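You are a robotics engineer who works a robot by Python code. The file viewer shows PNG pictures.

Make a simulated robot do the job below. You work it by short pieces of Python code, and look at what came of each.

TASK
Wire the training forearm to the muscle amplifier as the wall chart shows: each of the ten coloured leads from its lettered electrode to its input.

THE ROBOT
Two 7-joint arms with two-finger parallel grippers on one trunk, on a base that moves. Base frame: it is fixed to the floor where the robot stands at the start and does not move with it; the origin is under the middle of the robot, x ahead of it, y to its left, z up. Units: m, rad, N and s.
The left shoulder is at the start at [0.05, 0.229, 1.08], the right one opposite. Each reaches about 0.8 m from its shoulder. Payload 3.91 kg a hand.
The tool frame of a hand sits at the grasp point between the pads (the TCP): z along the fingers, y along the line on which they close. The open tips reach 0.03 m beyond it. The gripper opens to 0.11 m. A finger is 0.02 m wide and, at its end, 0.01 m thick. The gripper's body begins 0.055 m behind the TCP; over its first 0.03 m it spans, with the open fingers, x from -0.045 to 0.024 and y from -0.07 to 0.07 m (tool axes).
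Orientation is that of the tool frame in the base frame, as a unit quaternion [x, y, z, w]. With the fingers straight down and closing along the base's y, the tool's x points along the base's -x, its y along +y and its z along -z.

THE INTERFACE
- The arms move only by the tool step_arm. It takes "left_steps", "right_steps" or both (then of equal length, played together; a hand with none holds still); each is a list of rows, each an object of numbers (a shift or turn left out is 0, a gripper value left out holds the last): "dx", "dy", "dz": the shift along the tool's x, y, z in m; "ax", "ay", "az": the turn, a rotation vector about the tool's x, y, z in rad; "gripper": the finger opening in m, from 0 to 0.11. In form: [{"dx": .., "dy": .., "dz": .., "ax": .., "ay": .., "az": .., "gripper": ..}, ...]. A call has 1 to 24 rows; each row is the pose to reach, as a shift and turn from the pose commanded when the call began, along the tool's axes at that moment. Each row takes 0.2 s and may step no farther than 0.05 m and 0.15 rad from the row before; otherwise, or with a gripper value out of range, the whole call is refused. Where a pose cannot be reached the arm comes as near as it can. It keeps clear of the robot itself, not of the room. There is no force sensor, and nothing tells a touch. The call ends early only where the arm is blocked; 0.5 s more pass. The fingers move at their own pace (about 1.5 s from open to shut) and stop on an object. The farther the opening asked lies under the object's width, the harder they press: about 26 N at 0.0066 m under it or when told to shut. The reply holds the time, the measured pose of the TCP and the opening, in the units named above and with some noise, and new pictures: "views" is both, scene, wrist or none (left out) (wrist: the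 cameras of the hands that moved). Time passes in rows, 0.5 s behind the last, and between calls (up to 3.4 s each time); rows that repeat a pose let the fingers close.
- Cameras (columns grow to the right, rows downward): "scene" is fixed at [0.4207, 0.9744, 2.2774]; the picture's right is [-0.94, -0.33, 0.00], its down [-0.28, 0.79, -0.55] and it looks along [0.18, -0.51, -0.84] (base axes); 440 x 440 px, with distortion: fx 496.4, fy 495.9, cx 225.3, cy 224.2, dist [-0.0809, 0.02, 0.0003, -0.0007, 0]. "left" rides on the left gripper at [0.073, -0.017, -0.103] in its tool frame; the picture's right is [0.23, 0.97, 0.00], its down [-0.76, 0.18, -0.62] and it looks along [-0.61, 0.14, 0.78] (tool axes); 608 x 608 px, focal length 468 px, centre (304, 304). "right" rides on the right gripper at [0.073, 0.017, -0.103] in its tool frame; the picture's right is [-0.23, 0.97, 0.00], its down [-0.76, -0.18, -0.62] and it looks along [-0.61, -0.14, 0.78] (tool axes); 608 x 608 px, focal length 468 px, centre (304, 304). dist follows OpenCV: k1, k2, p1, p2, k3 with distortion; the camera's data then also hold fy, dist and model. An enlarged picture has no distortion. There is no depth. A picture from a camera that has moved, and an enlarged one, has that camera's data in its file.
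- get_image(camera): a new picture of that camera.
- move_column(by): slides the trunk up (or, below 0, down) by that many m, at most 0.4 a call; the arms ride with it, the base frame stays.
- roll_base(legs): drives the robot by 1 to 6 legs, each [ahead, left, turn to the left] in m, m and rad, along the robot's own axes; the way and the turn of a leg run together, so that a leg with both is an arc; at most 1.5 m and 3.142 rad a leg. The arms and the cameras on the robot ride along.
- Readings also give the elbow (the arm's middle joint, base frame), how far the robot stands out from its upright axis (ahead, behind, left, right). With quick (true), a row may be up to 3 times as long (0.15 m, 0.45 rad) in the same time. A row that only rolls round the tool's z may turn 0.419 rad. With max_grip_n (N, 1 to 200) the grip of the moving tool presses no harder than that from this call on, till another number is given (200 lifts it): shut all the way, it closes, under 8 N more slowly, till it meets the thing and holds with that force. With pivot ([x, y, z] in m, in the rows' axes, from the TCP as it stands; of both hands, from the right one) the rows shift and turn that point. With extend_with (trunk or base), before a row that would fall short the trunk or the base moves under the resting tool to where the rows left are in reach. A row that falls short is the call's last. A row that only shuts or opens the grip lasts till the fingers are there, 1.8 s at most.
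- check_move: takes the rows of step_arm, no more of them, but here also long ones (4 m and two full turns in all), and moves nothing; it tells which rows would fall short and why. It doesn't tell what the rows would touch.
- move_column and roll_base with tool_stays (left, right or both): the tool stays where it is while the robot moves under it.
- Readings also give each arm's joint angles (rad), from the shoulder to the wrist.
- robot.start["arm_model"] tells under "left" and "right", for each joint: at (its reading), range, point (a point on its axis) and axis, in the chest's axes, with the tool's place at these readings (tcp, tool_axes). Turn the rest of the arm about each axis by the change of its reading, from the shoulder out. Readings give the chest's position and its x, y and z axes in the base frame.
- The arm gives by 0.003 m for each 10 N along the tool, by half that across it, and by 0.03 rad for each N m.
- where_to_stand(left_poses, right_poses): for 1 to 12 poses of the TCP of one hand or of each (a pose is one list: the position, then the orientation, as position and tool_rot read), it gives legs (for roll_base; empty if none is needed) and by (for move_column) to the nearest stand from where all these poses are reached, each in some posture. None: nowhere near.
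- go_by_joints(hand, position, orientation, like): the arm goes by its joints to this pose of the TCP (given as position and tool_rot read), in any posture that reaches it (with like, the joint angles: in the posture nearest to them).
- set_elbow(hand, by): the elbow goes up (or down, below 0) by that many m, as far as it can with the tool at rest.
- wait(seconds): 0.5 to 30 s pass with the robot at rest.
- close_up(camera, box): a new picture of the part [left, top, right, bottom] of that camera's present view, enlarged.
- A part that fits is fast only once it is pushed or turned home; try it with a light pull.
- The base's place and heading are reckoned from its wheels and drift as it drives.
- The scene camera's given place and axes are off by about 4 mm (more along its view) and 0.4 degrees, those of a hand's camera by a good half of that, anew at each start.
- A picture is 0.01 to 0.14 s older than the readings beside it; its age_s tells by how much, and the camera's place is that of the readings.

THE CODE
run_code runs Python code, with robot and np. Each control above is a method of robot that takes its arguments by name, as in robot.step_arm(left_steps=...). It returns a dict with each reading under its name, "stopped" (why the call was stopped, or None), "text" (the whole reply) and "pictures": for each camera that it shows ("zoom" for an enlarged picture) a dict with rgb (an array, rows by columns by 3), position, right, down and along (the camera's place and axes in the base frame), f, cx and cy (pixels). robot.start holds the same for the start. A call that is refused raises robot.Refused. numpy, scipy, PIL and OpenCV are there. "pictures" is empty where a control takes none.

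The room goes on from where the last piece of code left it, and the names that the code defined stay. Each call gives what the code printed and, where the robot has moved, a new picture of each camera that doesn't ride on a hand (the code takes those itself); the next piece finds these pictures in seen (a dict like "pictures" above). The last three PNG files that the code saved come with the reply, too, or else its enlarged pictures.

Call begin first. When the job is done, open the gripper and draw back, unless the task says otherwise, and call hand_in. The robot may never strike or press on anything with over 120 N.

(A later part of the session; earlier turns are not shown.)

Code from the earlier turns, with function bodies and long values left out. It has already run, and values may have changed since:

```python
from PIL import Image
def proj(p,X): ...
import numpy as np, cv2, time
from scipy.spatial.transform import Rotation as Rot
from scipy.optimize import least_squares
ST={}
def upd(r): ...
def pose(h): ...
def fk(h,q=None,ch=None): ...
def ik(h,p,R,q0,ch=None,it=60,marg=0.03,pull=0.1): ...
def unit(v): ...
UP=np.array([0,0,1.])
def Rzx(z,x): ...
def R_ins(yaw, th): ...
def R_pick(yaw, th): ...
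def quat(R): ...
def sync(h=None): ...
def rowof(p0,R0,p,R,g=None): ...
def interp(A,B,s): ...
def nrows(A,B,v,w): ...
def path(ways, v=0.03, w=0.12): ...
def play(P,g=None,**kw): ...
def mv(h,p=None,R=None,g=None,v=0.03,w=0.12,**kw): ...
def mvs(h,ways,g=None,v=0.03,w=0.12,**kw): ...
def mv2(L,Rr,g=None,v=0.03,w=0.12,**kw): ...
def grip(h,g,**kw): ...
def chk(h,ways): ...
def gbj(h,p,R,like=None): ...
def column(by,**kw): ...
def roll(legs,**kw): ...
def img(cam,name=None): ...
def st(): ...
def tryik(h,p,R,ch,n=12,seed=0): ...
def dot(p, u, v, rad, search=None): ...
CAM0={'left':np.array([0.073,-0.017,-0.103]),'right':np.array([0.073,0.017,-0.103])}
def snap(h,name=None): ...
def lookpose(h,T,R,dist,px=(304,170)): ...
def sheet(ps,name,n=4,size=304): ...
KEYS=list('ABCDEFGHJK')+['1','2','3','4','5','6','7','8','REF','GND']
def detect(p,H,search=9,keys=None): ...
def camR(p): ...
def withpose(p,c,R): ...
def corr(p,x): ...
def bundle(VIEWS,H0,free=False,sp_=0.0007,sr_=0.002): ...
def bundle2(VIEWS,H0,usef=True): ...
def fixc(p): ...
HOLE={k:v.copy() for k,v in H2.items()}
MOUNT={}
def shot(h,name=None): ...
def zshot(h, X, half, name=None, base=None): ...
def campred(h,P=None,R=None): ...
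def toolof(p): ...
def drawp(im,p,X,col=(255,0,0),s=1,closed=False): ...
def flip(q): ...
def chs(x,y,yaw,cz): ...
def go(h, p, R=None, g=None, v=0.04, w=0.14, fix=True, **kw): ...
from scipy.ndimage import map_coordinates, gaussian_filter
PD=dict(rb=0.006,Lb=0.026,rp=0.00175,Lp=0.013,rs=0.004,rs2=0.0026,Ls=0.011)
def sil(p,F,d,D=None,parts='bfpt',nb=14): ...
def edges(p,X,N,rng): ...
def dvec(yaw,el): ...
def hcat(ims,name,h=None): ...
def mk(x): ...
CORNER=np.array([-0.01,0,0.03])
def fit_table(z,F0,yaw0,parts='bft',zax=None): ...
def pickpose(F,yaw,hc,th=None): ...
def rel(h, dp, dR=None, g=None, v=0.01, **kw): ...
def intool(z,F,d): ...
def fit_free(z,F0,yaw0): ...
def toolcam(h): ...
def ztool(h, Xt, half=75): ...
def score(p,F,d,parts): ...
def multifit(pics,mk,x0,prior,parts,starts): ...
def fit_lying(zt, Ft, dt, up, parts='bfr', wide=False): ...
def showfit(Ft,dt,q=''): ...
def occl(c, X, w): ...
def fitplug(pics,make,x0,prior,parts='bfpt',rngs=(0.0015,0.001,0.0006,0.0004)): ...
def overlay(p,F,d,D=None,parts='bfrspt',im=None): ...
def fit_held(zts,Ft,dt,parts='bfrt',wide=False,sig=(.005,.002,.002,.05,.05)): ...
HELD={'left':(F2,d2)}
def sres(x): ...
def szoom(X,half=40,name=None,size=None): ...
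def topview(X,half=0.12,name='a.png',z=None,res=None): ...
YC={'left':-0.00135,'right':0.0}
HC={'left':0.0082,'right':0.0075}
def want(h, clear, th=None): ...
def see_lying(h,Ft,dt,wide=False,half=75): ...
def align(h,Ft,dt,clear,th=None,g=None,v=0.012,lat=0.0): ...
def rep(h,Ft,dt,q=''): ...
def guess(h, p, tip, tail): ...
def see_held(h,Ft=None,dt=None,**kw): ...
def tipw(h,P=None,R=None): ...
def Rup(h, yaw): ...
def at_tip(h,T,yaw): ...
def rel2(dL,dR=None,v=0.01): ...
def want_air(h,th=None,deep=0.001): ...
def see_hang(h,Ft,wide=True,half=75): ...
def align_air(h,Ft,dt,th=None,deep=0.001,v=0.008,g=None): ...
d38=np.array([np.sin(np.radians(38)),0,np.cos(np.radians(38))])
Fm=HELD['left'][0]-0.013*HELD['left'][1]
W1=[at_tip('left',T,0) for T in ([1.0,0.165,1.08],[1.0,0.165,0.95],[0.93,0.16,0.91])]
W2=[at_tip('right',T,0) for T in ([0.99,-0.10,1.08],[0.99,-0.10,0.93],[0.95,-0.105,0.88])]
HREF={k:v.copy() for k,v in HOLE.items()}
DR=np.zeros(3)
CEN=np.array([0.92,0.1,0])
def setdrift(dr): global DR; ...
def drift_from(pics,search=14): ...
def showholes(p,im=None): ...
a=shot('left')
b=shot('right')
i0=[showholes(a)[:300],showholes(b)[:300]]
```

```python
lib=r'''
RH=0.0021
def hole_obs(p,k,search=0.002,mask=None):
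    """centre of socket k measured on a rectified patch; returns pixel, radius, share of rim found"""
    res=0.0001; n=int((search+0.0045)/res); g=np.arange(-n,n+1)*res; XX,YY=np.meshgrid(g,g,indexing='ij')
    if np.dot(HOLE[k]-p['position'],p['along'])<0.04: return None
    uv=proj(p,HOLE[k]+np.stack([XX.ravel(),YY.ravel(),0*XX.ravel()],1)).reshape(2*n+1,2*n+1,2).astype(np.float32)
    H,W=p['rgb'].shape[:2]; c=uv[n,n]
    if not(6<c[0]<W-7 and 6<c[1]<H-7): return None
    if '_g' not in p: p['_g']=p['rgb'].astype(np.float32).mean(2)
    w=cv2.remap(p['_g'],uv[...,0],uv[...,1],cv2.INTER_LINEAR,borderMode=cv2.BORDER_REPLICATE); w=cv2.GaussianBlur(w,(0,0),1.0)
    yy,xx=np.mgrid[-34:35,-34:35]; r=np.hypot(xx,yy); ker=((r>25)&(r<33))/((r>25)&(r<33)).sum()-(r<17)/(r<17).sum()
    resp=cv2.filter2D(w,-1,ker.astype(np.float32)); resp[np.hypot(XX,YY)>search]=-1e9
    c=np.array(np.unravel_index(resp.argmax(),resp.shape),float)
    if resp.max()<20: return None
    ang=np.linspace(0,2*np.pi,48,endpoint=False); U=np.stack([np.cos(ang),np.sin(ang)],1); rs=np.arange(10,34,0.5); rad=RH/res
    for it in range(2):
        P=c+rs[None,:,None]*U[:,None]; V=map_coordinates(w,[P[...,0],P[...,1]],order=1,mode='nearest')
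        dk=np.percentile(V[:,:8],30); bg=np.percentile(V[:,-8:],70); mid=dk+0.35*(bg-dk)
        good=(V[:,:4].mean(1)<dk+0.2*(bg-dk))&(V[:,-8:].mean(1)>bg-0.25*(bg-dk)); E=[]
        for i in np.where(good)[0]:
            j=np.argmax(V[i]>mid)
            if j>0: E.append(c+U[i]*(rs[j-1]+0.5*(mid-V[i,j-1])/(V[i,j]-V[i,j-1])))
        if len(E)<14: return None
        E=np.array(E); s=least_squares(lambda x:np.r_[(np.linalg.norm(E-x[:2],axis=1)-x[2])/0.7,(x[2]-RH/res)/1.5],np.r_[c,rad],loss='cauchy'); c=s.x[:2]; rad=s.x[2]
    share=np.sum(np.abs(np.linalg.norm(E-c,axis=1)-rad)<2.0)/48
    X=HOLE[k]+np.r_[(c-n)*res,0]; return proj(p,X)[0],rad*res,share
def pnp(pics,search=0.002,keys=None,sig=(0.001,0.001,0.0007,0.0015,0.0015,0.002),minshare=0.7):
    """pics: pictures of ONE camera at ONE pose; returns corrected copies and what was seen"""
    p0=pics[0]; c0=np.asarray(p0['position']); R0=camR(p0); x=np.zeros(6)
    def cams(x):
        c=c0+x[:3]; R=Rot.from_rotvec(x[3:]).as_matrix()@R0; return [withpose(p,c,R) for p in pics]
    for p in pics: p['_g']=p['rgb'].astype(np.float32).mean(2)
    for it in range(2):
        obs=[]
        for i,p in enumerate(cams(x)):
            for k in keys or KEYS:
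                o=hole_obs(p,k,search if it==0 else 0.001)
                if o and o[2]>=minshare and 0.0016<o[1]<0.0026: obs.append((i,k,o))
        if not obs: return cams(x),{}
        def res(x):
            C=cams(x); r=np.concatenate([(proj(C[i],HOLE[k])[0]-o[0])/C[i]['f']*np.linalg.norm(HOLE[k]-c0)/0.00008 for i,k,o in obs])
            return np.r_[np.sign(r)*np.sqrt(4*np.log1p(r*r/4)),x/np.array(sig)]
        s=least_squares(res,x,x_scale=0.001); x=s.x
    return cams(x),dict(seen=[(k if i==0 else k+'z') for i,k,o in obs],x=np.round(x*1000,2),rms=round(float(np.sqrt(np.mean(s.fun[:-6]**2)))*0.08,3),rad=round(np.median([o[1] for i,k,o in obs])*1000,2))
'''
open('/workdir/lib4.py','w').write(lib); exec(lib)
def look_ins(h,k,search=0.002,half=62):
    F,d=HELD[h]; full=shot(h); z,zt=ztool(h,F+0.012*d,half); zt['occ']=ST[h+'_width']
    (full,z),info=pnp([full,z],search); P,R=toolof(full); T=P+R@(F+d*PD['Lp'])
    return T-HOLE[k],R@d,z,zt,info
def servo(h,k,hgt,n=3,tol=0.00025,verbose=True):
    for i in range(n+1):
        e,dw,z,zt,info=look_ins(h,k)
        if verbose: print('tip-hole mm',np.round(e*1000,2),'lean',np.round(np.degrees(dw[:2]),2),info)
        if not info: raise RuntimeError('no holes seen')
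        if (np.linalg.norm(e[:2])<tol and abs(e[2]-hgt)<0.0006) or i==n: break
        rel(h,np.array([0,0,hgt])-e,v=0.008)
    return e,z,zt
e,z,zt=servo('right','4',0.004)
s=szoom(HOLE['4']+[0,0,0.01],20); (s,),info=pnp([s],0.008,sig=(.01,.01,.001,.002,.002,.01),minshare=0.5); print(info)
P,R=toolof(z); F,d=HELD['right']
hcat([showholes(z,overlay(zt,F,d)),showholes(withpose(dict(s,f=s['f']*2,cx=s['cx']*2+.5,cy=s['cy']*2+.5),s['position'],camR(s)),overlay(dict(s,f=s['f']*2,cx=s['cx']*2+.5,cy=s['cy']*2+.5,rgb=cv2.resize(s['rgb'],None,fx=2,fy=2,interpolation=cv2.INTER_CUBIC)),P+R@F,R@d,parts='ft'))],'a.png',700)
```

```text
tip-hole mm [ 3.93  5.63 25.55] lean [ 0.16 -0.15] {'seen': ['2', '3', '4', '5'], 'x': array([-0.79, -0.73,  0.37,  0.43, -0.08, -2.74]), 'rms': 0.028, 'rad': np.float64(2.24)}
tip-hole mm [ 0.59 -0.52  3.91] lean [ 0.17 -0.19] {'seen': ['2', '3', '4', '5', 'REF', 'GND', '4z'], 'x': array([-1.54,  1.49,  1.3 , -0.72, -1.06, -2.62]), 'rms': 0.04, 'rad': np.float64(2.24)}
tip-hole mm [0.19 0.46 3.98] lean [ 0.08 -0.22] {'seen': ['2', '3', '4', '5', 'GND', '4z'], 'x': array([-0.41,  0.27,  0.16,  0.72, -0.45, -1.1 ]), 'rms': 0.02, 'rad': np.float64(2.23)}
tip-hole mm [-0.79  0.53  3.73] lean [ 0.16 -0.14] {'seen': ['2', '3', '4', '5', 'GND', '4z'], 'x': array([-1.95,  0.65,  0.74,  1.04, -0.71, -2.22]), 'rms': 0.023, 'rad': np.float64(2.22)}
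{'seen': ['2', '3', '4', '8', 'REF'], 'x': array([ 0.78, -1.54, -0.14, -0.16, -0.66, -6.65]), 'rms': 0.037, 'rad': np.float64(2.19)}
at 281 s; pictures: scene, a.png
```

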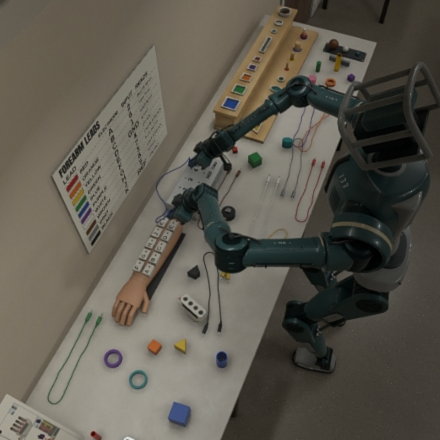

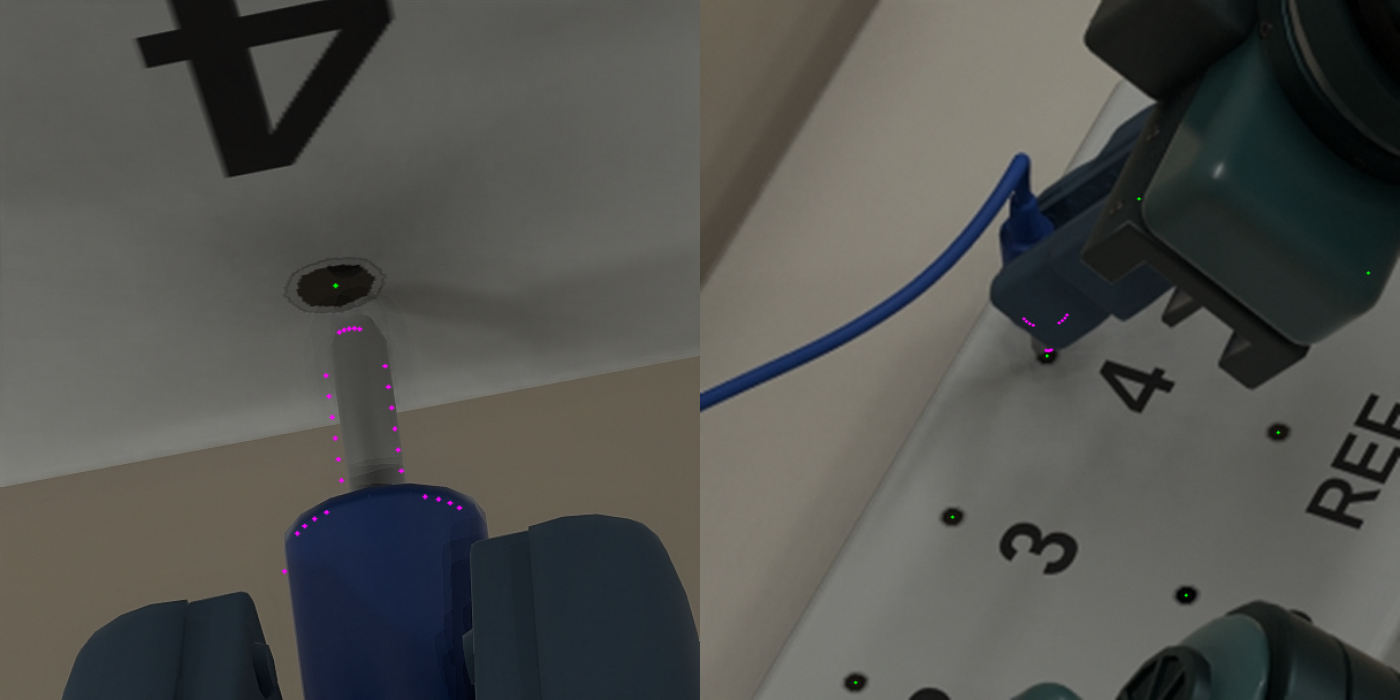

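```python
def handpts(h,P,R,w=0.012):
    # crude spheres (centre, radius) for fingers, body, wrist and camera
    S=[]
    for sg in(1,-1):
        for z in(0.022,0.005,-0.015,-0.04): S.append(((0,sg*(w/2+0.007),z),0.012))
        for y in(0.02,0.052): S+= [((0,sg*y,-0.075),0.028),((0,sg*y,-0.10),0.026)]
    S+=[((-0.03,0,-0.095),0.03),((0,0,-0.135),0.048),((0,0,-0.19),0.055),(tuple(CAM0[h]+[0.008,0,-0.01]),0.026)]
    return np.array([P+R@np.array(c) for c,r in S]),np.array([r for c,r in S])
def gap(A,B):
    a,ra=A; b,rb=B; return float((np.linalg.norm(a[:,None]-b[None],axis=2)-ra[:,None]-rb[None]).min())
def other(h): return 'left' if h=='right' else 'right'
def hgap(h,P,R,w=None): o=other(h); return gap(handpts(h,P,R,w or ST[h+'_width']),handpts(o,*pose(o),ST[o+'_width']))
rel('right',[0,0,0.008])
R=R_ins(-52,42); P=lookpose('left',HOLE['4']+[0,0,0.02],R,0.30,(200,120)); print(P,hgap('left',P,R),tipw('left',P,R))
go('left',pose('left')[0]+[0,0,0.04]); go('left',P,R,v=0.02); st()
o=shot('left'); oz=zshot('left',HOLE['4']+[0,0,0.022],55); (o,oz),info=pnp([o,oz],0.003); print(info)
e,dw,z,zt,info=look_ins('right','4'); print(e*1000,info); P,R=toolof(z); F,d=HELD['right']
hcat([showholes(o),showholes(oz,overlay(oz,P+R@F,R@d))],'a.png')
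```

```text
[0.8973 0.0315 0.9517] 0.03446567681879782 [0.9086 0.015  0.9045]
Traceback (most recent call last):
  File "code59", line 16, in <module>
    go('left',pose('left')[0]+[0,0,0.04]); go('left',P,R,v=0.02); st()
                                           ~~^^^^^^^^^^^^^^^^^^^
  File "code23", line 7, in go
    if 'every row' not in c: raise RuntimeError(c)
                             ^^^^^^^^^^^^^^^^^^^^^
RuntimeError: left hand would fall short: row 1 (row 1: joint 7 at its end (1 is at the shoulder); short by 0.009 m and 0.07 rad; another posture of the arm reaches the last pose; with extend_with the robot looks for a place from which the rows are in reach)
at 283 s; pictures: scene
```

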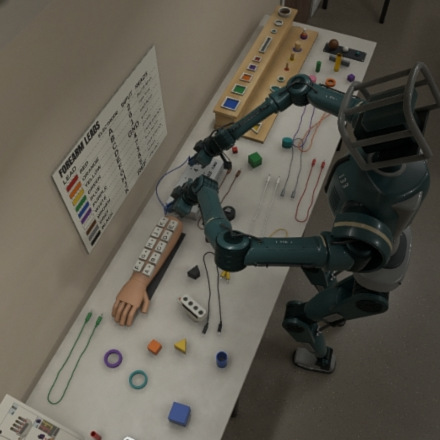

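```python
R=R_ins(-40,42); P=lookpose('left',HOLE['4']+[0,0,0.02],R,0.30,(110,110)); print(P,hgap('left',P,R),tipw('left',P,R))
go('left',P,R,v=0.02); st()
o=shot('left'); oz=zshot('left',HOLE['4']+[0,0,0.022],55); (o,oz),info=pnp([o,oz],0.003); print(info)
e,dw,z,zt,info=look_ins('right','4'); print(e*1000,info); P,R=toolof(z); F,d=HELD['right']
hcat([showholes(o),showholes(oz,overlay(oz,P+R@F,R@d))],'a.png')
```

```text
[0.9037 0.0523 0.9418] 0.05906363092338837 [0.9182 0.0384 0.8946]
left [0.9048 0.0545 0.9419] w 0.0105 q [ 1.58  0.3  -1.96  1.26 -1.77  0.52 -2.68] el [0.6215 0.3526 1.185 ]
right [ 0.9185 -0.1111  0.8766] w 0.0107 q [ 1.43  0.45 -1.87  1.27  0.88 -0.83  1.21] el [ 0.5977 -0.2998  1.1389]
base [0.2689, 0.0479, -0.008] chest [0.2678, 0.0459, 1.1873] out [0.677, 0.295, 0.377, 0.419] t 284.6
{'seen': ['1', '2', '3', '4', '5', '4z', '5z'], 'x': array([-1.76,  1.71,  1.21, -0.73, -0.14, -4.95]), 'rms': 0.028, 'rad': np.float64(2.22)}
[-1.1027  0.4296 12.3508] {'seen': ['2', '3', '4', '5', 'GND', '4z'], 'x': array([-1.4 ,  0.46,  0.  ,  0.93,  0.49, -1.19]), 'rms': 0.021, 'rad': np.float64(2.24)}
at 285 s; pictures: scene, a.png
```

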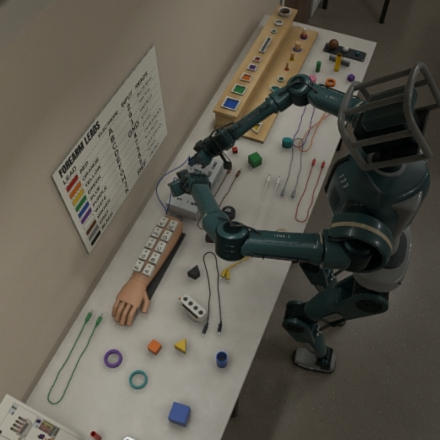

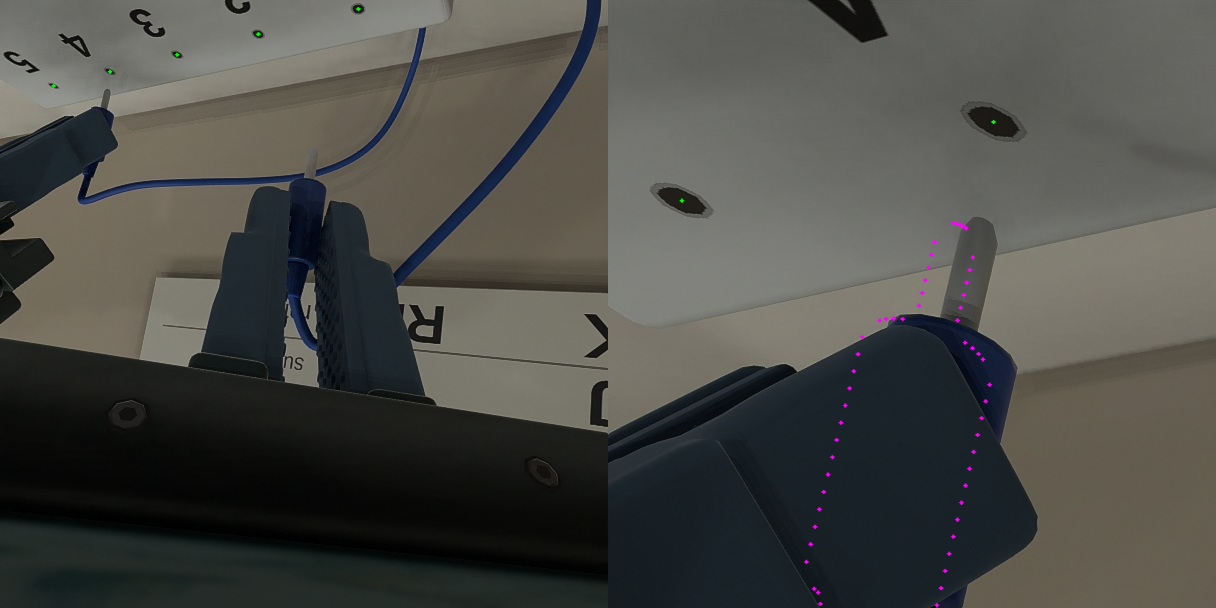

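```python
P,R=toolof(z); F,d=HELD['right']
ozt=withpose(oz,R.T@(oz['position']-P),R.T@camR(oz)); ozt['occ']=0.0107
c=MOUNT['right'][0]; F0=c+(F-c)*1.018+0.0005*d+[0,0.0004,0]
lat=np.array([0,1.,0]); n=unit(np.cross(d,lat))
def mk(x):
    D=dict(PD); D.update(rb=x[5],Lp=x[6],rp=x[7],Lb=0.0265); return F0+x[0]*d+x[1]*lat+x[2]*n,unit(d+x[3]*lat+x[4]*n),D
x0=np.array([0,0,0,0,0,0.00585,0.01355,0.00175])
x,q=fitplug([zt,ozt],mk,x0,lambda x:(x-x0)/[.003,.003,.003,.02,.03,.0005,.001,.0002],['Bbfpt','fpt'],rngs=(0.0008,0.0005,0.0003)); print(x*1000,q)
F2,d2,D=mk(x); showfit(F2,d2); showfit(F,d); print('range ratio',np.linalg.norm(F2-c)/np.linalg.norm(F-c))
hcat([overlay(zt,F2,d2,D),overlay(ozt,F2,d2,D)],'a.png')
```

```text
[  0.2337  -0.1478  -0.2025  12.67   -11.4926   5.8155  13.4564   1.6799] {'inl': 1.0, 'med': 0.021, 'n': 51}
F [ 5.52 -0.46 42.2 ] theta 38.39 side 0.64 tip [13.78 -0.31 52.62] 
F [ 6.12 -0.4  39.24] theta 37.73 side -0.08 tip [14.26 -0.42 49.76] 
range ratio 1.0187667834709153
at 285 s; pictures: a.png
```

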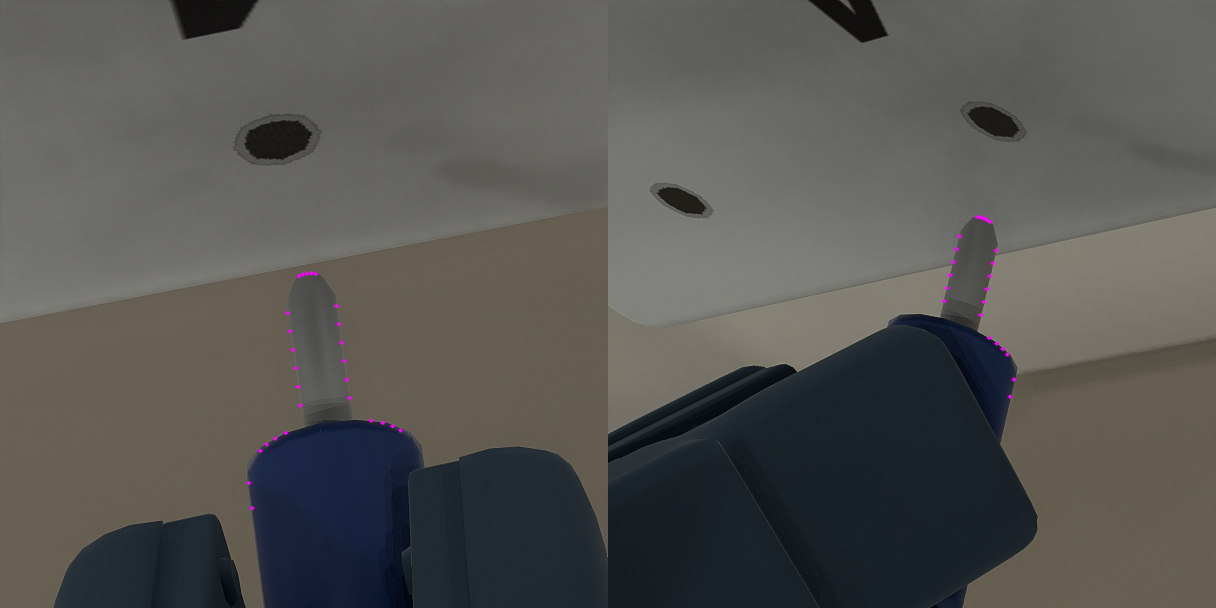

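```python
K=1.018
PD.update(rb=0.00575*K,Lb=0.026*K,Lp=0.0135,rp=0.0017,rs=0.0038*K,rs2=0.0025*K,Ls=0.011*K)
HELD['right']=(F2,d2); c=MOUNT['left'][0]; HELD['left']=(c+(HELD['left'][0]-c)*K,HELD['left'][1])
for h in('left','right'):
    c=MOUNT[h][0]; Fd,dd,up=want(h,0); Fn=c+(Fd-c)*K; print(h,(Fn-CORNER)@up,(Fn-CORNER)@dd,Fn[1]); HC[h]=float((Fn-CORNER)@up); YC[h]=float(Fn[1])
YC['right']=-0.00046; SG=0.0188
e,z,zt=servo('right','4',0.002,n=4,tol=0.0004)
ims=[]
for dz in(0.003,0.003):
    rel('right',[0,0,-dz],v=0.002); e,dw,z,zt,info=look_ins('right','4'); print(np.round(e*1000,2),info); ims.append(overlay(zt,*HELD['right']))
ims.append(zshot('left',HOLE['4']+[0,0,0.012],45)['rgb']); hcat(ims,'a.png',500)
```

```text
left 0.0058469264889593605 0.018753726546570607 -0.0010676217527944183
right 0.005731464509970327 0.018729730572007913 -0.000708627935263547
tip-hole mm [ 1.03  0.52 10.19] lean [-0.51  0.54] {'seen': ['2', '3', '4', '5', 'GND', '4z'], 'x': array([-1.4 ,  0.46,  0.  ,  0.93,  0.49, -1.18]), 'rms': 0.02, 'rad': np.float64(2.24)}
tip-hole mm [ 0.71 -0.36  1.73] lean [-0.53  0.56] {'seen': ['2', '3', '4', '5', 'REF', 'GND', '4z'], 'x': array([-0.79,  1.16,  0.69, -1.19, -0.51, -2.44]), 'rms': 0.04, 'rad': np.float64(2.23)}
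tip-hole mm [ 0.59 -0.23  1.91] lean [-0.56  0.57] {'seen': ['2', '3', '4', '5', 'REF', 'GND', '4z'], 'x': array([-0.77,  1.18,  0.75, -1.1 , -0.19, -2.14]), 'rms': 0.038, 'rad': np.float64(2.24)}
tip-hole mm [-0.58  0.7   2.1 ] lean [-0.53  0.52] {'seen': ['2', '3', '4', '5', 'REF', 'GND', '4z'], 'x': array([-1.79,  1.27,  0.85,  0.43, -1.09, -3.4 ]), 'rms': 0.036, 'rad': np.float64(2.22)}
tip-hole mm [-0.36 -0.29  1.98] lean [-0.56  0.54] {'seen': ['2', '3', '4', '5', 'REF', 'GND', '4z'], 'x': array([-1.01,  1.07,  0.72, -0.84, -0.64, -2.05]), 'rms': 0.038, 'rad': np.float64(2.24)}
[-0.11 -0.78 -0.58] {'seen': ['2', '3', '5', 'REF', 'GND'], 'x': array([-1.71,  1.45,  0.54, -0.5 ,  0.46, -2.18]), 'rms': 0.052, 'rad': np.float64(2.25)}
[ 0.03 -0.12 -3.33] {'seen': ['2', '3', '5', 'REF', 'GND'], 'x': array([-1.65,  1.43,  1.05,  0.32,  0.24, -1.44]), 'rms': 0.039, 'rad': np.float64(2.25)}
at 288 s; pictures: scene, a.png
```

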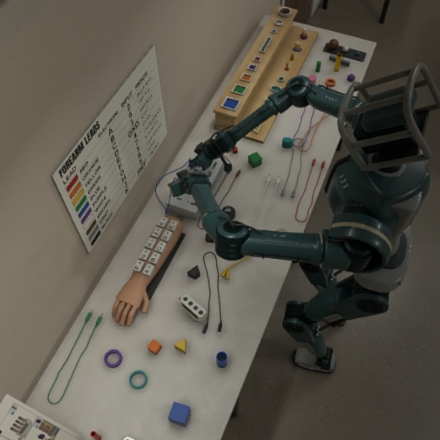

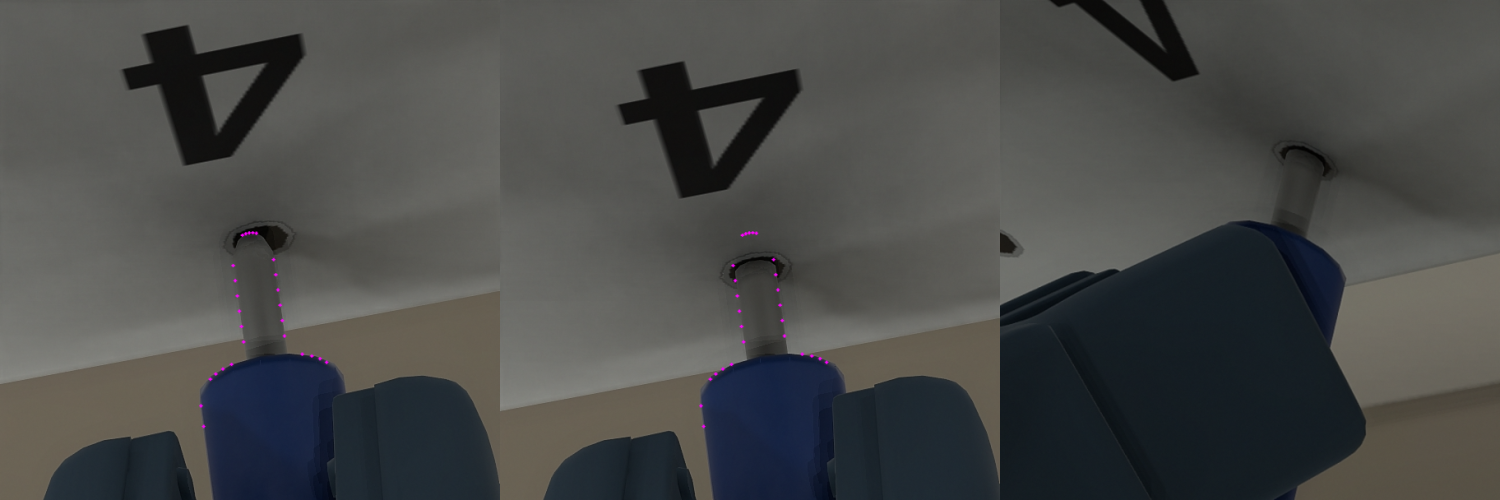

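```python
ims=[]
for dz in(0.003,0.003,0.003,0.002,0.002):
    rel('right',[0,0,-dz],v=0.002); e,dw,z,zt,info=look_ins('right','4'); print(dz,np.round(e*1000,2),np.round(np.degrees(dw[:2]),2),info['seen'],'fk',fk('right')[0]); ims.append(overlay(zt,*HELD['right']))
hcat(ims[1:]+[zshot('left',HOLE['4']+[0,0,0.008],40)['rgb']],'a.png',360)
```

```text
0.003 [ 0.03 -0.1  -4.75] [-0.37  0.56] ['2', '3', '5', '8', 'REF', 'GND'] fk [ 0.9164 -0.1123  0.8612]
0.003 [-0.   -0.08 -8.11] [-0.36  0.65] ['2', '3', '5', '8', 'REF', 'GND'] fk [ 0.9162 -0.1121  0.8575]
0.003 [-0.01 -0.06 -9.14] [-0.15  0.52] ['2', '3', '5', '8', 'REF', 'GND'] fk [ 0.9161 -0.1117  0.8567]
0.002 [ 0.01 -0.06 -9.84] [-0.12  0.6 ] ['2', '3', '5', '8', 'REF', 'GND'] fk [ 0.9187 -0.1124  0.8561]
0.002 [  0.13  -0.03 -10.12] [0.02 0.56] ['3', '5', '8', 'REF', 'GND'] fk [ 0.9185 -0.1123  0.8554]
at 290 s; pictures: scene, a.png
```

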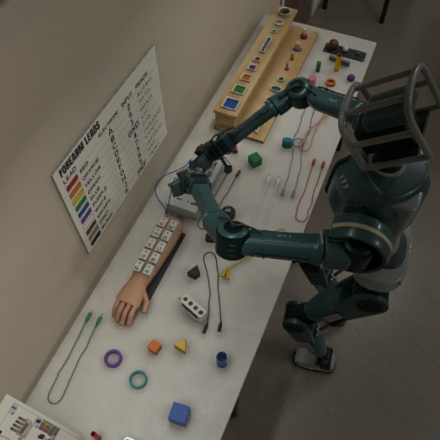

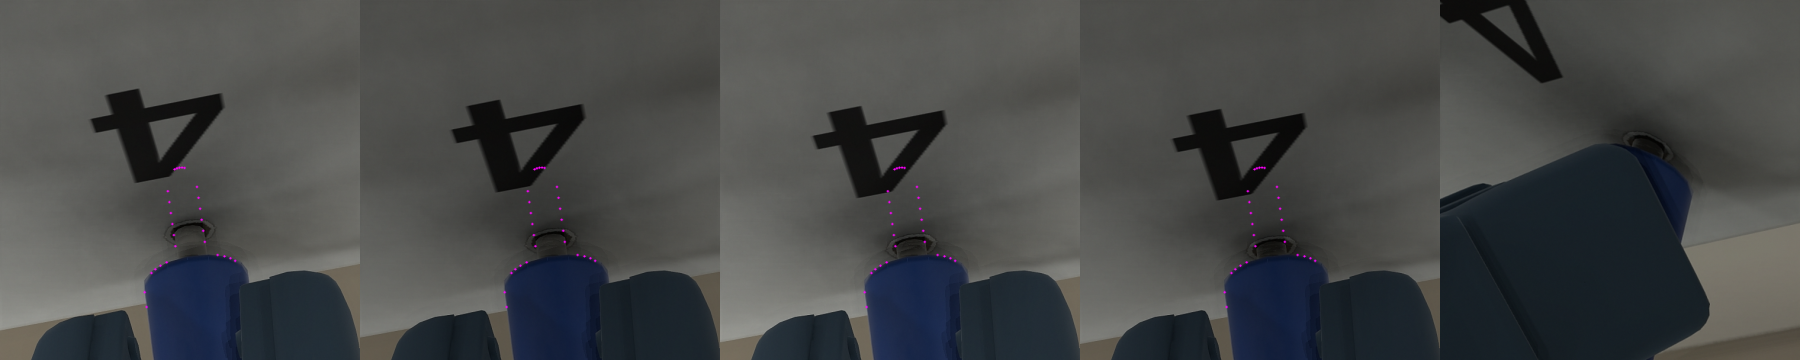

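```python
ims=[]
for dz in(0.002,0.002,0.002):
    rel('right',[0,0,-dz],v=0.002); e,dw,z,zt,info=look_ins('right','4'); print(dz,np.round(e*1000,2),np.round(np.degrees(dw[:2]),2),info['seen'],'fk',fk('right')[0]); ims.append(overlay(zt,*HELD['right']))
    if e[2]<-0.0132: break
hcat(ims+[zshot('left',HOLE['4']+[0,0,0.008],40)['rgb']],'a.png',400)
```

```text
0.002 [  0.13   0.   -13.65] [-0.08  0.55] ['3', '5', '8', 'REF', 'GND'] fk [ 0.9181 -0.1117  0.8513]
at 291 s; pictures: scene, a.png
```

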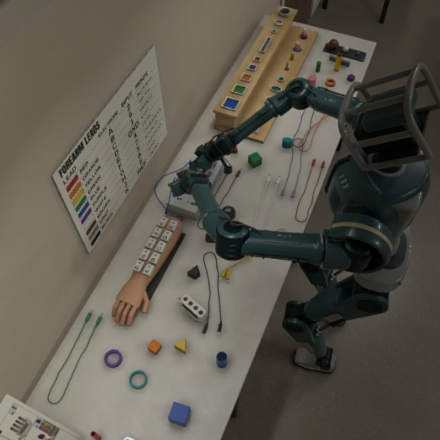

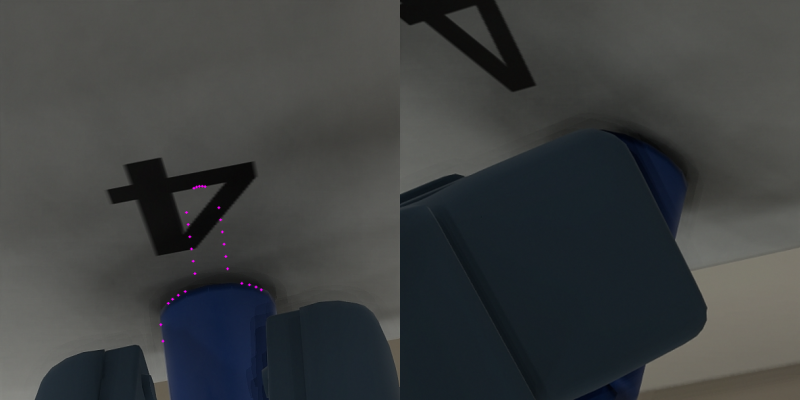

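```python
for dz in(0.001,-0.004,-0.002,-0.0015):
    rel('right',[0,0,-dz],v=0.002); e,dw,z,zt,info=look_ins('right','4'); print(dz,np.round(e*1000,2),np.round(np.degrees(dw[:2]),2))
rel('right',[0,0,-0.0012],v=0.002); grip('right',0.022)
R=pose('right')[1]; rel('right',-0.02*R[:,2]+[0,0,0.005],v=0.005); rel('right',-0.03*R[:,2]+[0,0,0.01],v=0.01)
hcat([overlay(zt,*HELD['right']),zshot('left',HOLE['4']+[0,0,0.015],50)['rgb'],zshot('right',HOLE['4']+[0,0,0.015],60)['rgb']],'a.png',450)
```

```text
0.001 [  0.17   0.02 -14.26] [-0.08  0.6 ]
-0.004 [  0.2   -0.01 -14.27] [-0.17  0.48]
-0.002 [  0.11  -0.   -14.31] [-0.46  0.5 ]
-0.0015 [  0.11   0.01 -14.23] [-0.55  0.56]
at 297 s; pictures: scene, a.png
```

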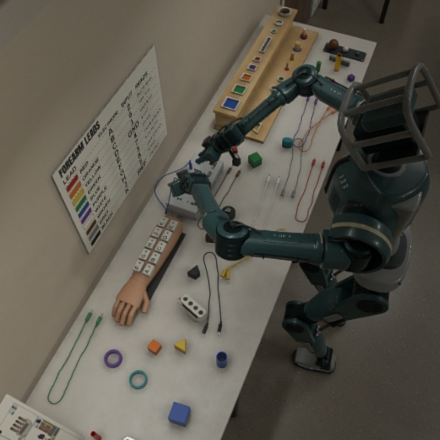

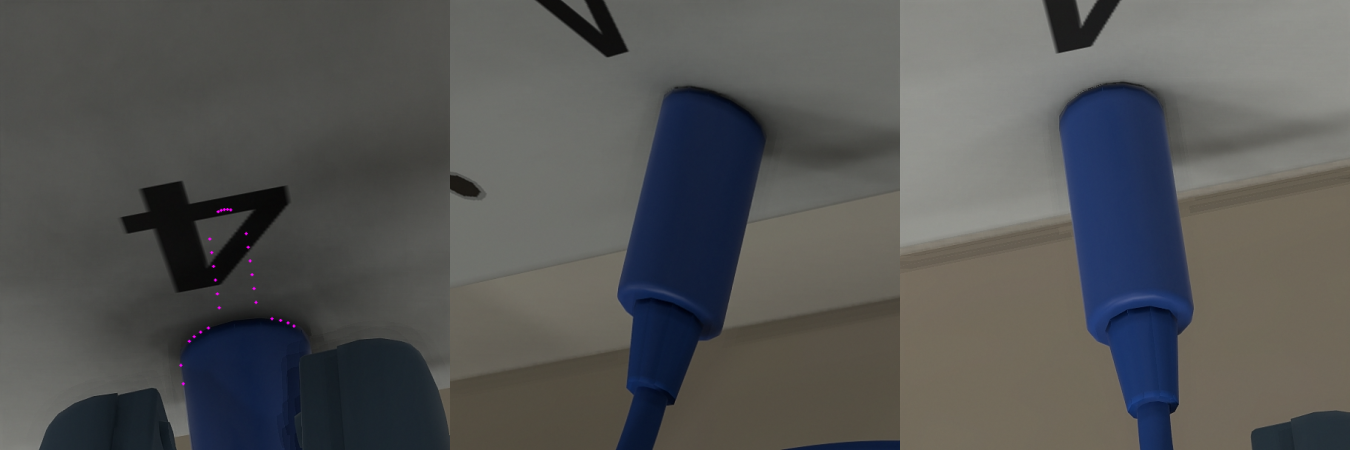

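```python
f=shot('right'); z=zshot('right',HOLE['4']+[0,0,0.015],60); (f,z),info=pnp([f,z]); print(info)
o=shot('left'); oz=zshot('left',HOLE['4']+[0,0,0.015],50); (o,oz),info=pnp([o,oz],0.003); print(info)
def mk(x):
    D=dict(PD); D.update(rb=x[3],Lb=x[4]); return HOLE['4']+x[:3],-UP,D
x0=np.array([0,0,-0.0007,PD['rb'],PD['Lb']]); x,q=fitplug([z,oz],mk,x0,lambda x:(x-x0)/0.002,'bfr'); print(x*1000,q)
go('right',pose('right')[0]+[-0.02,-0.02,0.05],g=0.05)
go('left',pose('left')[0]+[0,0.03,0.02],v=0.02); go('left',*at_tip('left',HOLE['E']+[0,0,0.02],0),v=0.02)
R=R_ins(70,42); P=lookpose('right',HOLE['E']+[0,0,0.02],R,0.30,(304,130)); print(P,hgap('right',P,R))
go('right',P,R,v=0.02); st()
e,z,zt=servo('left','E',0.008,n=1)
def observe(h,k,half=50):
    o_=other(h); P,R=pose(h); F,d=HELD[h]
    o=shot(o_); oz=zshot(o_,P+R@(F+0.004*d),half); (o,oz),info=pnp([o,oz],0.003); print('obs',info)
    e,dw,z,zt,info=look_ins(h,k); P,R=toolof(z)
    ozt=withpose(oz,R.T@(oz['position']-P),R.T@camR(oz)); ozt['occ']=zt['occ']
    lat=np.array([0,1.,0]); n=unit(np.cross(d,lat))
    mk=lambda x:(F+x[0]*d+x[1]*lat+x[2]*n,unit(d+x[3]*lat+x[4]*n),PD)
    x,q=multifit([zt,ozt],mk,np.zeros(5),lambda x:x/[.003,.002,.003,.01,.02],['Bfpt','fpt'],[np.array([a,0,b,0,0]) for a,b in((0,0),(0,.0015),(0,-.0015),(.001,0))])
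    F2,d2,_=mk(x); showfit(F,d,'before'); showfit(F2,d2,q)
    return F2,d2,q,[overlay(zt,F2,d2),overlay(ozt,F2,d2)]
F2,d2,q,ims=observe('left','E'); hcat(ims,'a.png')
```

```text
{'seen': ['2', '3', '5', 'REF', 'GND'], 'x': array([-1.03,  1.78,  0.86,  0.43, -0.46, -2.84]), 'rms': 0.044, 'rad': np.float64(2.23)}
{'seen': ['1', '2', '3', '5', '5z'], 'x': array([-1.67,  0.52,  0.14,  0.48,  0.45, -3.78]), 'rms': 0.014, 'rad': np.float64(2.12)}
[ 0.2576 -0.2326 -0.9839  5.8706 26.8005] {'inl': 0.94, 'med': 0.064, 'n': 80}
[0.8473 0.0282 0.9912] 0.011292562462547309
left [0.8791 0.1555 0.9176] w 0.0105 q [ 1.62  0.42 -2.01  1.5  -2.21  0.94 -1.72] el [0.6107 0.3853 1.186 ]
right [0.8485 0.0262 0.9929] w 0.0495 q [ 1.51  0.49 -1.63  1.37  1.85 -0.8  -0.48] el [ 0.601  -0.3125  1.1603]
base [0.2689, 0.0479, -0.008] chest [0.2683, 0.0469, 1.182] out [0.636, 0.295, 0.411, 0.421] t 303.3
tip-hole mm [-0.77  0.66 20.44] lean [-0.33  0.26] {'seen': ['C', 'D', 'E', 'G', 'H', 'J', 'K', '1', 'Ez', 'Kz'], 'x': array([-0.48,  1.07,  0.27, -0.47,  0.4 , -4.23]), 'rms': 0.019, 'rad': np.float64(2.23)}
tip-hole mm [-0.13  0.19  8.36] lean [-0.37  0.29] {'seen': ['C', 'D', 'E', 'G', 'H', 'J', '1', 'Ez'], 'x': array([-0.27,  0.72, -0.3 , -0.62, -0.72, -3.89]), 'rms': 0.027, 'rad': np.float64(2.21)}
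obs {'seen': ['C', 'D', 'E', 'J', 'K', 'Cz', 'Dz', 'Ez', 'Jz'], 'x': array([-1.09,  2.21,  0.57,  0.14, -0.88, -1.49]), 'rms': 0.033, 'rad': np.float64(2.13)}
F [ 7.48 -1.07 40.4 ] theta 38.00 side 0.00 tip [15.79 -1.07 51.03] before
F [ 7.08 -1.   40.99] theta 37.34 side -0.05 tip [15.27 -1.01 51.72] {'inl': 0.96, 'med': 0.046, 'n': 51}
at 304 s; pictures: scene, a.png
```

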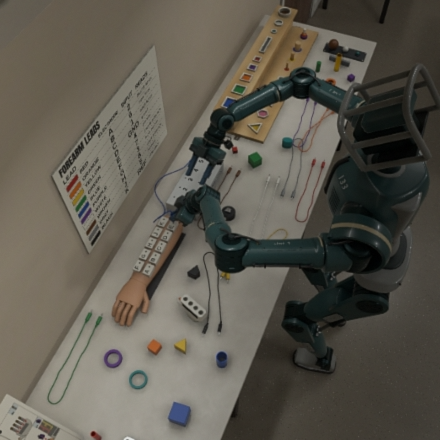

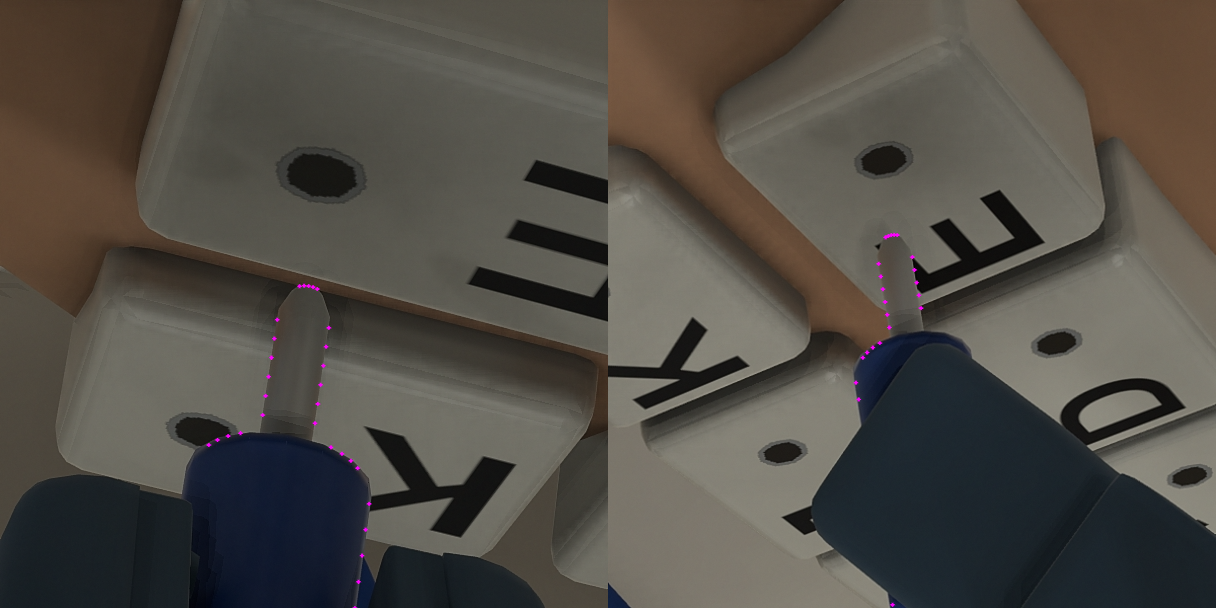

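```python
HELD['left']=(F2,d2); PD.update(rb=0.00587,Lb=0.0267)
def slip(h,zt):
    # how far the front of the plug has moved in the grip along its axis (mm), from the own camera
    F,d=HELD[h]; mk=lambda x:(F+x[0]*d+[0,x[1],0],d,PD)
    x,q=fitplug([zt],mk,np.zeros(2),lambda x:x/[.003,.0005],'Bf',rngs=(0.001,0.0005)); return round(x[0]*1000,2),round(x[1]*1000,2),q['inl']
def insert(h,k,enter_only=False):
    e,z,zt=servo(h,k,0.0022,n=4,tol=0.0006,verbose=False); print('start',np.round(e*1000,2)); ims=[overlay(zt,*HELD[h])]
    cmd=e[2]; d0=-e*[1,1,0]*0.7
    for i in range(12):
        dz=0.0055 if i==0 else (0.004 if e[2]>-0.006 else 0.0025)
        rel(h,d0+[0,0,-dz],v=0.002); cmd-=dz; prev=e[2]; d0=np.zeros(3)
        e,dw,z,zt,info=look_ins(h,k)
        if not info: raise RuntimeError('no holes seen')
        sl=slip(h,zt); print('cmd %.1f'%(cmd*1000),np.round(e*1000,2),len(info['seen']),'slip',sl)
        if i==0: ims.append(overlay(zt,*HELD[h]))
        if i==0 and (e[2]>-0.0014 or np.linalg.norm(e[:2])>0.0016):
            rel(h,[0,0,0.006],v=0.003); hcat(ims,'a.png',450); raise RuntimeError('pin did not enter')
        if e[2]+min(0,-0)<-0.0133 and prev<-0.0133 and prev-e[2]<0.0004: break
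        if e[2]-cmd>0.0135:
            rel(h,[0,0,e[2]-cmd-0.002],v=0.003); hcat(ims+[overlay(zt,*HELD[h])],'a.png',450); raise RuntimeError('not home, force limit')
    seat=e[2]
    rel(h,[0,0,e[2]-cmd+0.0012],v=0.003); e,dw,z,zt,info=look_ins(h,k); print('pull',np.round(e*1000,2),'seat',round(seat*1000,2))
    rel(h,[0,0,-0.0012],v=0.003); ims.append(overlay(zt,*HELD[h]))
    if e[2]>-0.0133: hcat(ims,'a.png',450); raise RuntimeError('came up under pull')
    return ims
def release(h,k,w=0.021):
    grip(h,w); R=pose(h)[1]; rel(h,-0.02*R[:,2]+[0,0,0.004],v=0.005); rel(h,-0.03*R[:,2]+[0,0,0.006],v=0.01)
    return zshot(h,HOLE[k]+[0,0,0.015],60)['rgb']
go('right',pose('right')[0]+[-0.02,-0.05,0.03])
ims=insert('left','E'); ims.append(release('left','E')); hcat(ims,'a.png',400)
```

```text
start [0.13 0.11 1.84]
cmd -3.7 [ 0.37  0.05 -2.87] 5 slip (np.float64(-0.18), np.float64(0.03), 1.0)
cmd -7.7 [ 0.56  0.13 -6.52] 5 slip (np.float64(0.0), np.float64(-0.02), 1.0)
cmd -10.2 [ 0.2   0.03 -7.77] 5 slip (np.float64(-0.08), np.float64(0.03), 1.0)
cmd -12.7 [ 0.41  0.07 -9.05] 5 slip (np.float64(-0.09), np.float64(0.04), 1.0)
cmd -15.2 [  0.61   0.07 -10.11] 5 slip (np.float64(-0.15), np.float64(-0.01), 1.0)
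cmd -17.7 [  0.94   0.07 -13.02] 5 slip (np.float64(-0.13), np.float64(-0.0), 0.93)
cmd -20.2 [  0.74   0.01 -14.34] 5 slip (np.float64(-0.04), np.float64(-0.04), 1.0)
cmd -22.7 [  0.69  -0.   -14.45] 5 slip (np.float64(-0.01), np.float64(-0.05), 1.0)
pull [  0.59   0.01 -14.42] seat -14.45
at 316 s; pictures: scene, a.png
```

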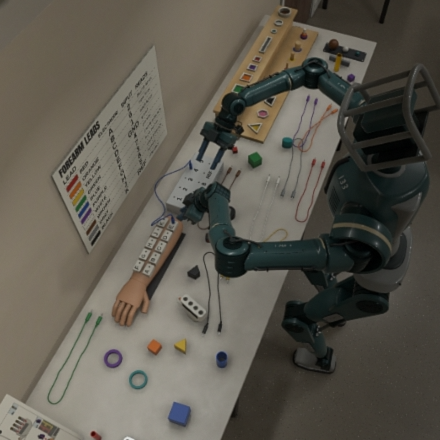

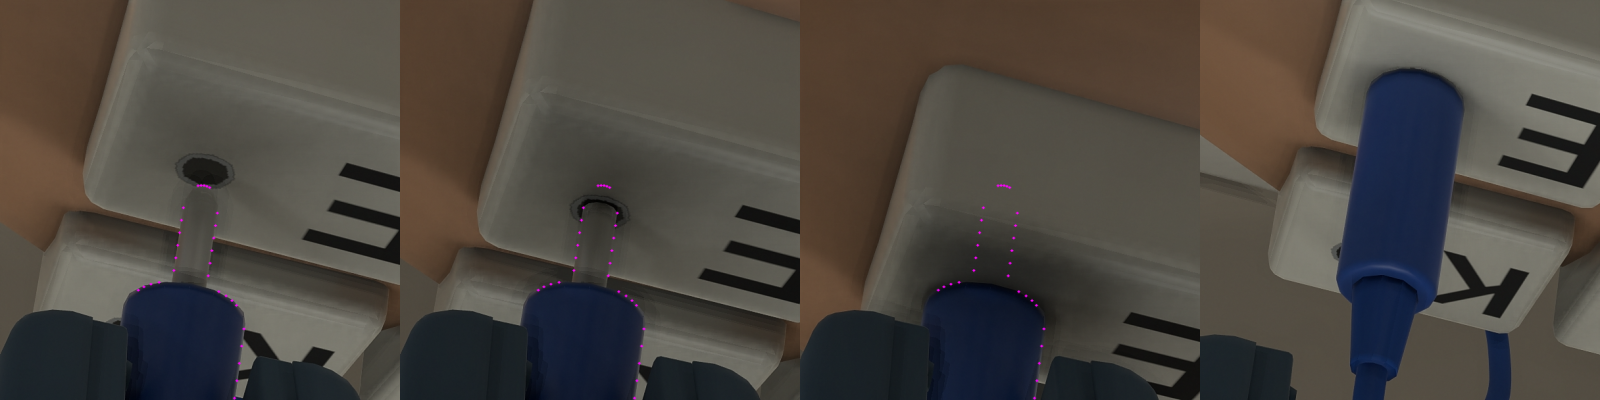

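```python
go('right',[0.75,-0.2,1.1],R_ins(20,30)); go('left',pose('left')[0]+[-0.03,0,0.06]); go('left',[0.72,0.3,1.12],R_ins(0,30))
roll([[-0.25,0,0]])
szoom([0.93,0.05,0.83],60,'a.png',700); szoom([0.59,-0.45,0.77],24,'b.png',800); szoom([0.62,0.18,0.77],62,'c.png',800)
```

```text
at 322 s; pictures: scene, a.png, b.png, c.png
```

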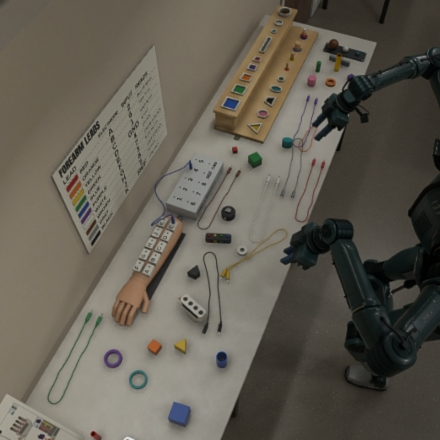

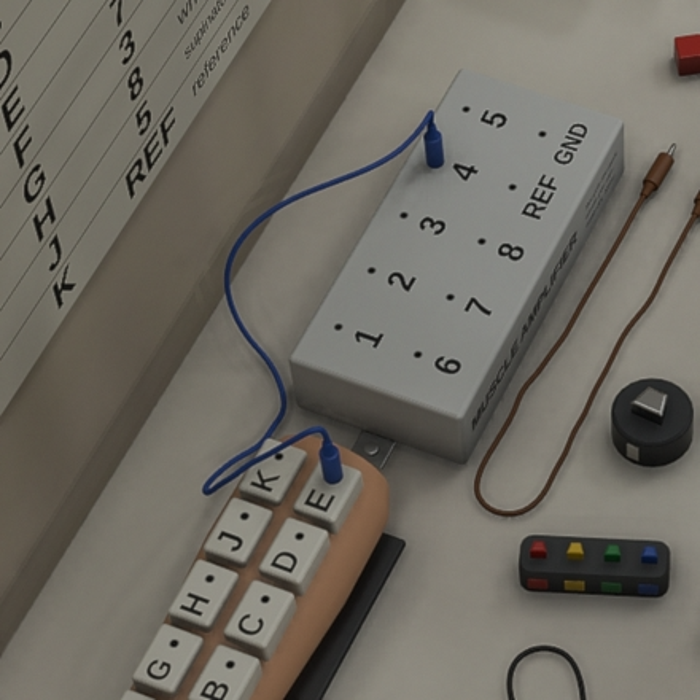

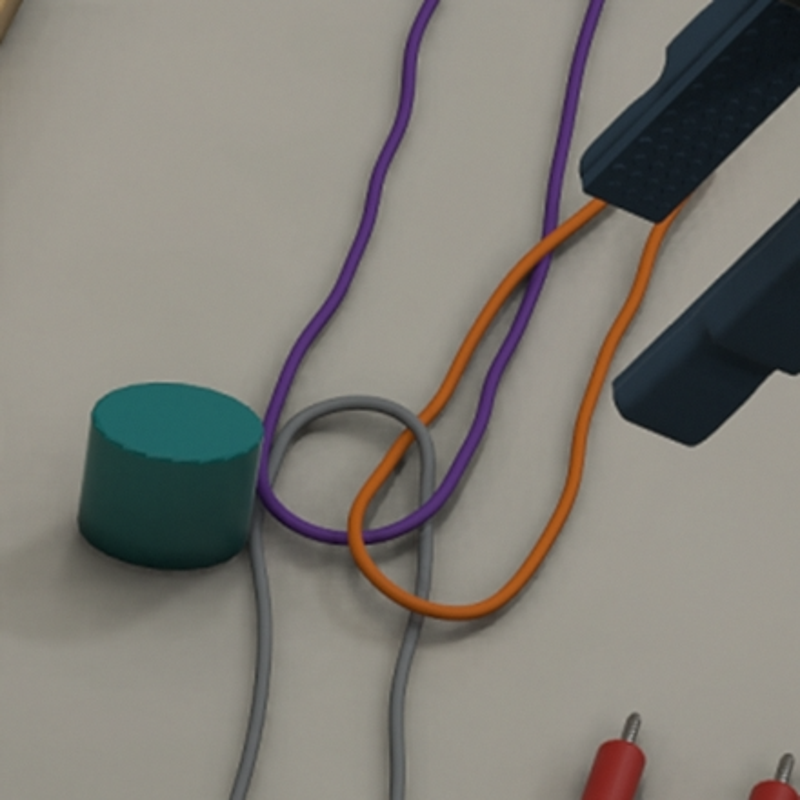

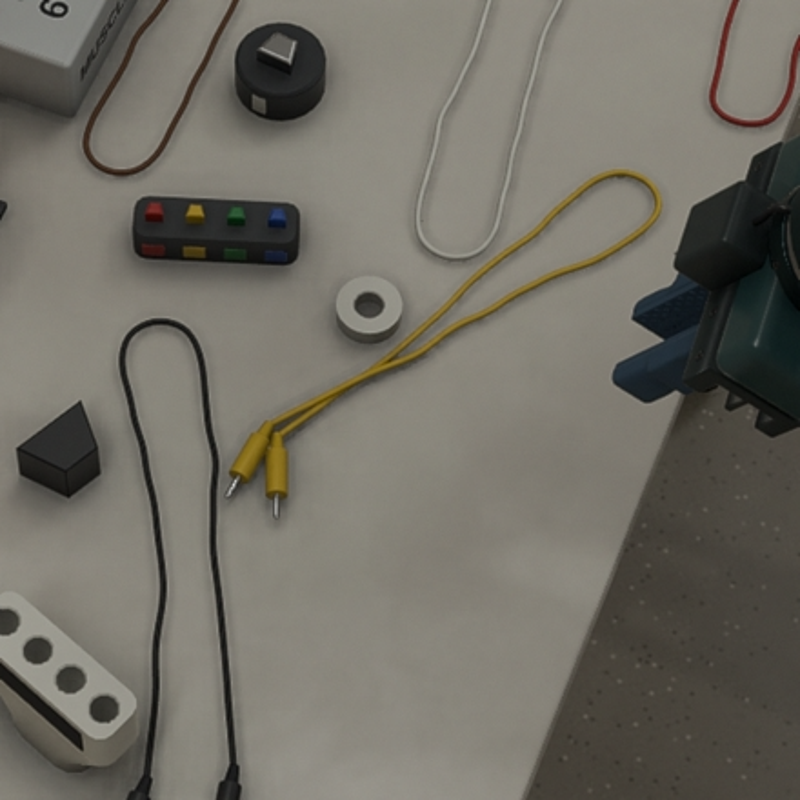

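```python
def toodo(X):
    Rz=Rot.from_rotvec([0,0,DR[2]]).as_matrix(); return Rz@(np.asarray(X,float)-CEN)+CEN+[DR[0],DR[1],0]
sync(); P=np.array([0.46,0.32,1.15]); R=R_ins(-20,35); qq,e=ik('left',P,R,flip(ST['left_joint angles'])); print(qq,e)
gbj('left',P,R,qq); st()
topview([0.62,-0.2],0.1,'a.png')
```

```text
[ 1.6649  1.3105 -1.2209  2.1724  1.5311 -1.3934  0.5449] 4.1967630600928996e-16
left [0.4599 0.3194 1.1499] w 0.0211 q [ 1.63  1.31 -1.19  2.18  1.52 -1.39  0.55] el [0.1745 0.5702 1.1977]
right [ 0.505  -0.1999  1.1014] w 0.0495 q [ 2.01  1.11 -1.82  2.02  1.53 -1.18  0.59] el [ 0.2151 -0.4518  1.2446]
base [0.0203, 0.0471, -0.009] chest [0.0217, 0.0473, 1.1853] out [0.517, 0.295, 0.59, 0.564] t 326.8
at 327 s; pictures: scene, a.png
```

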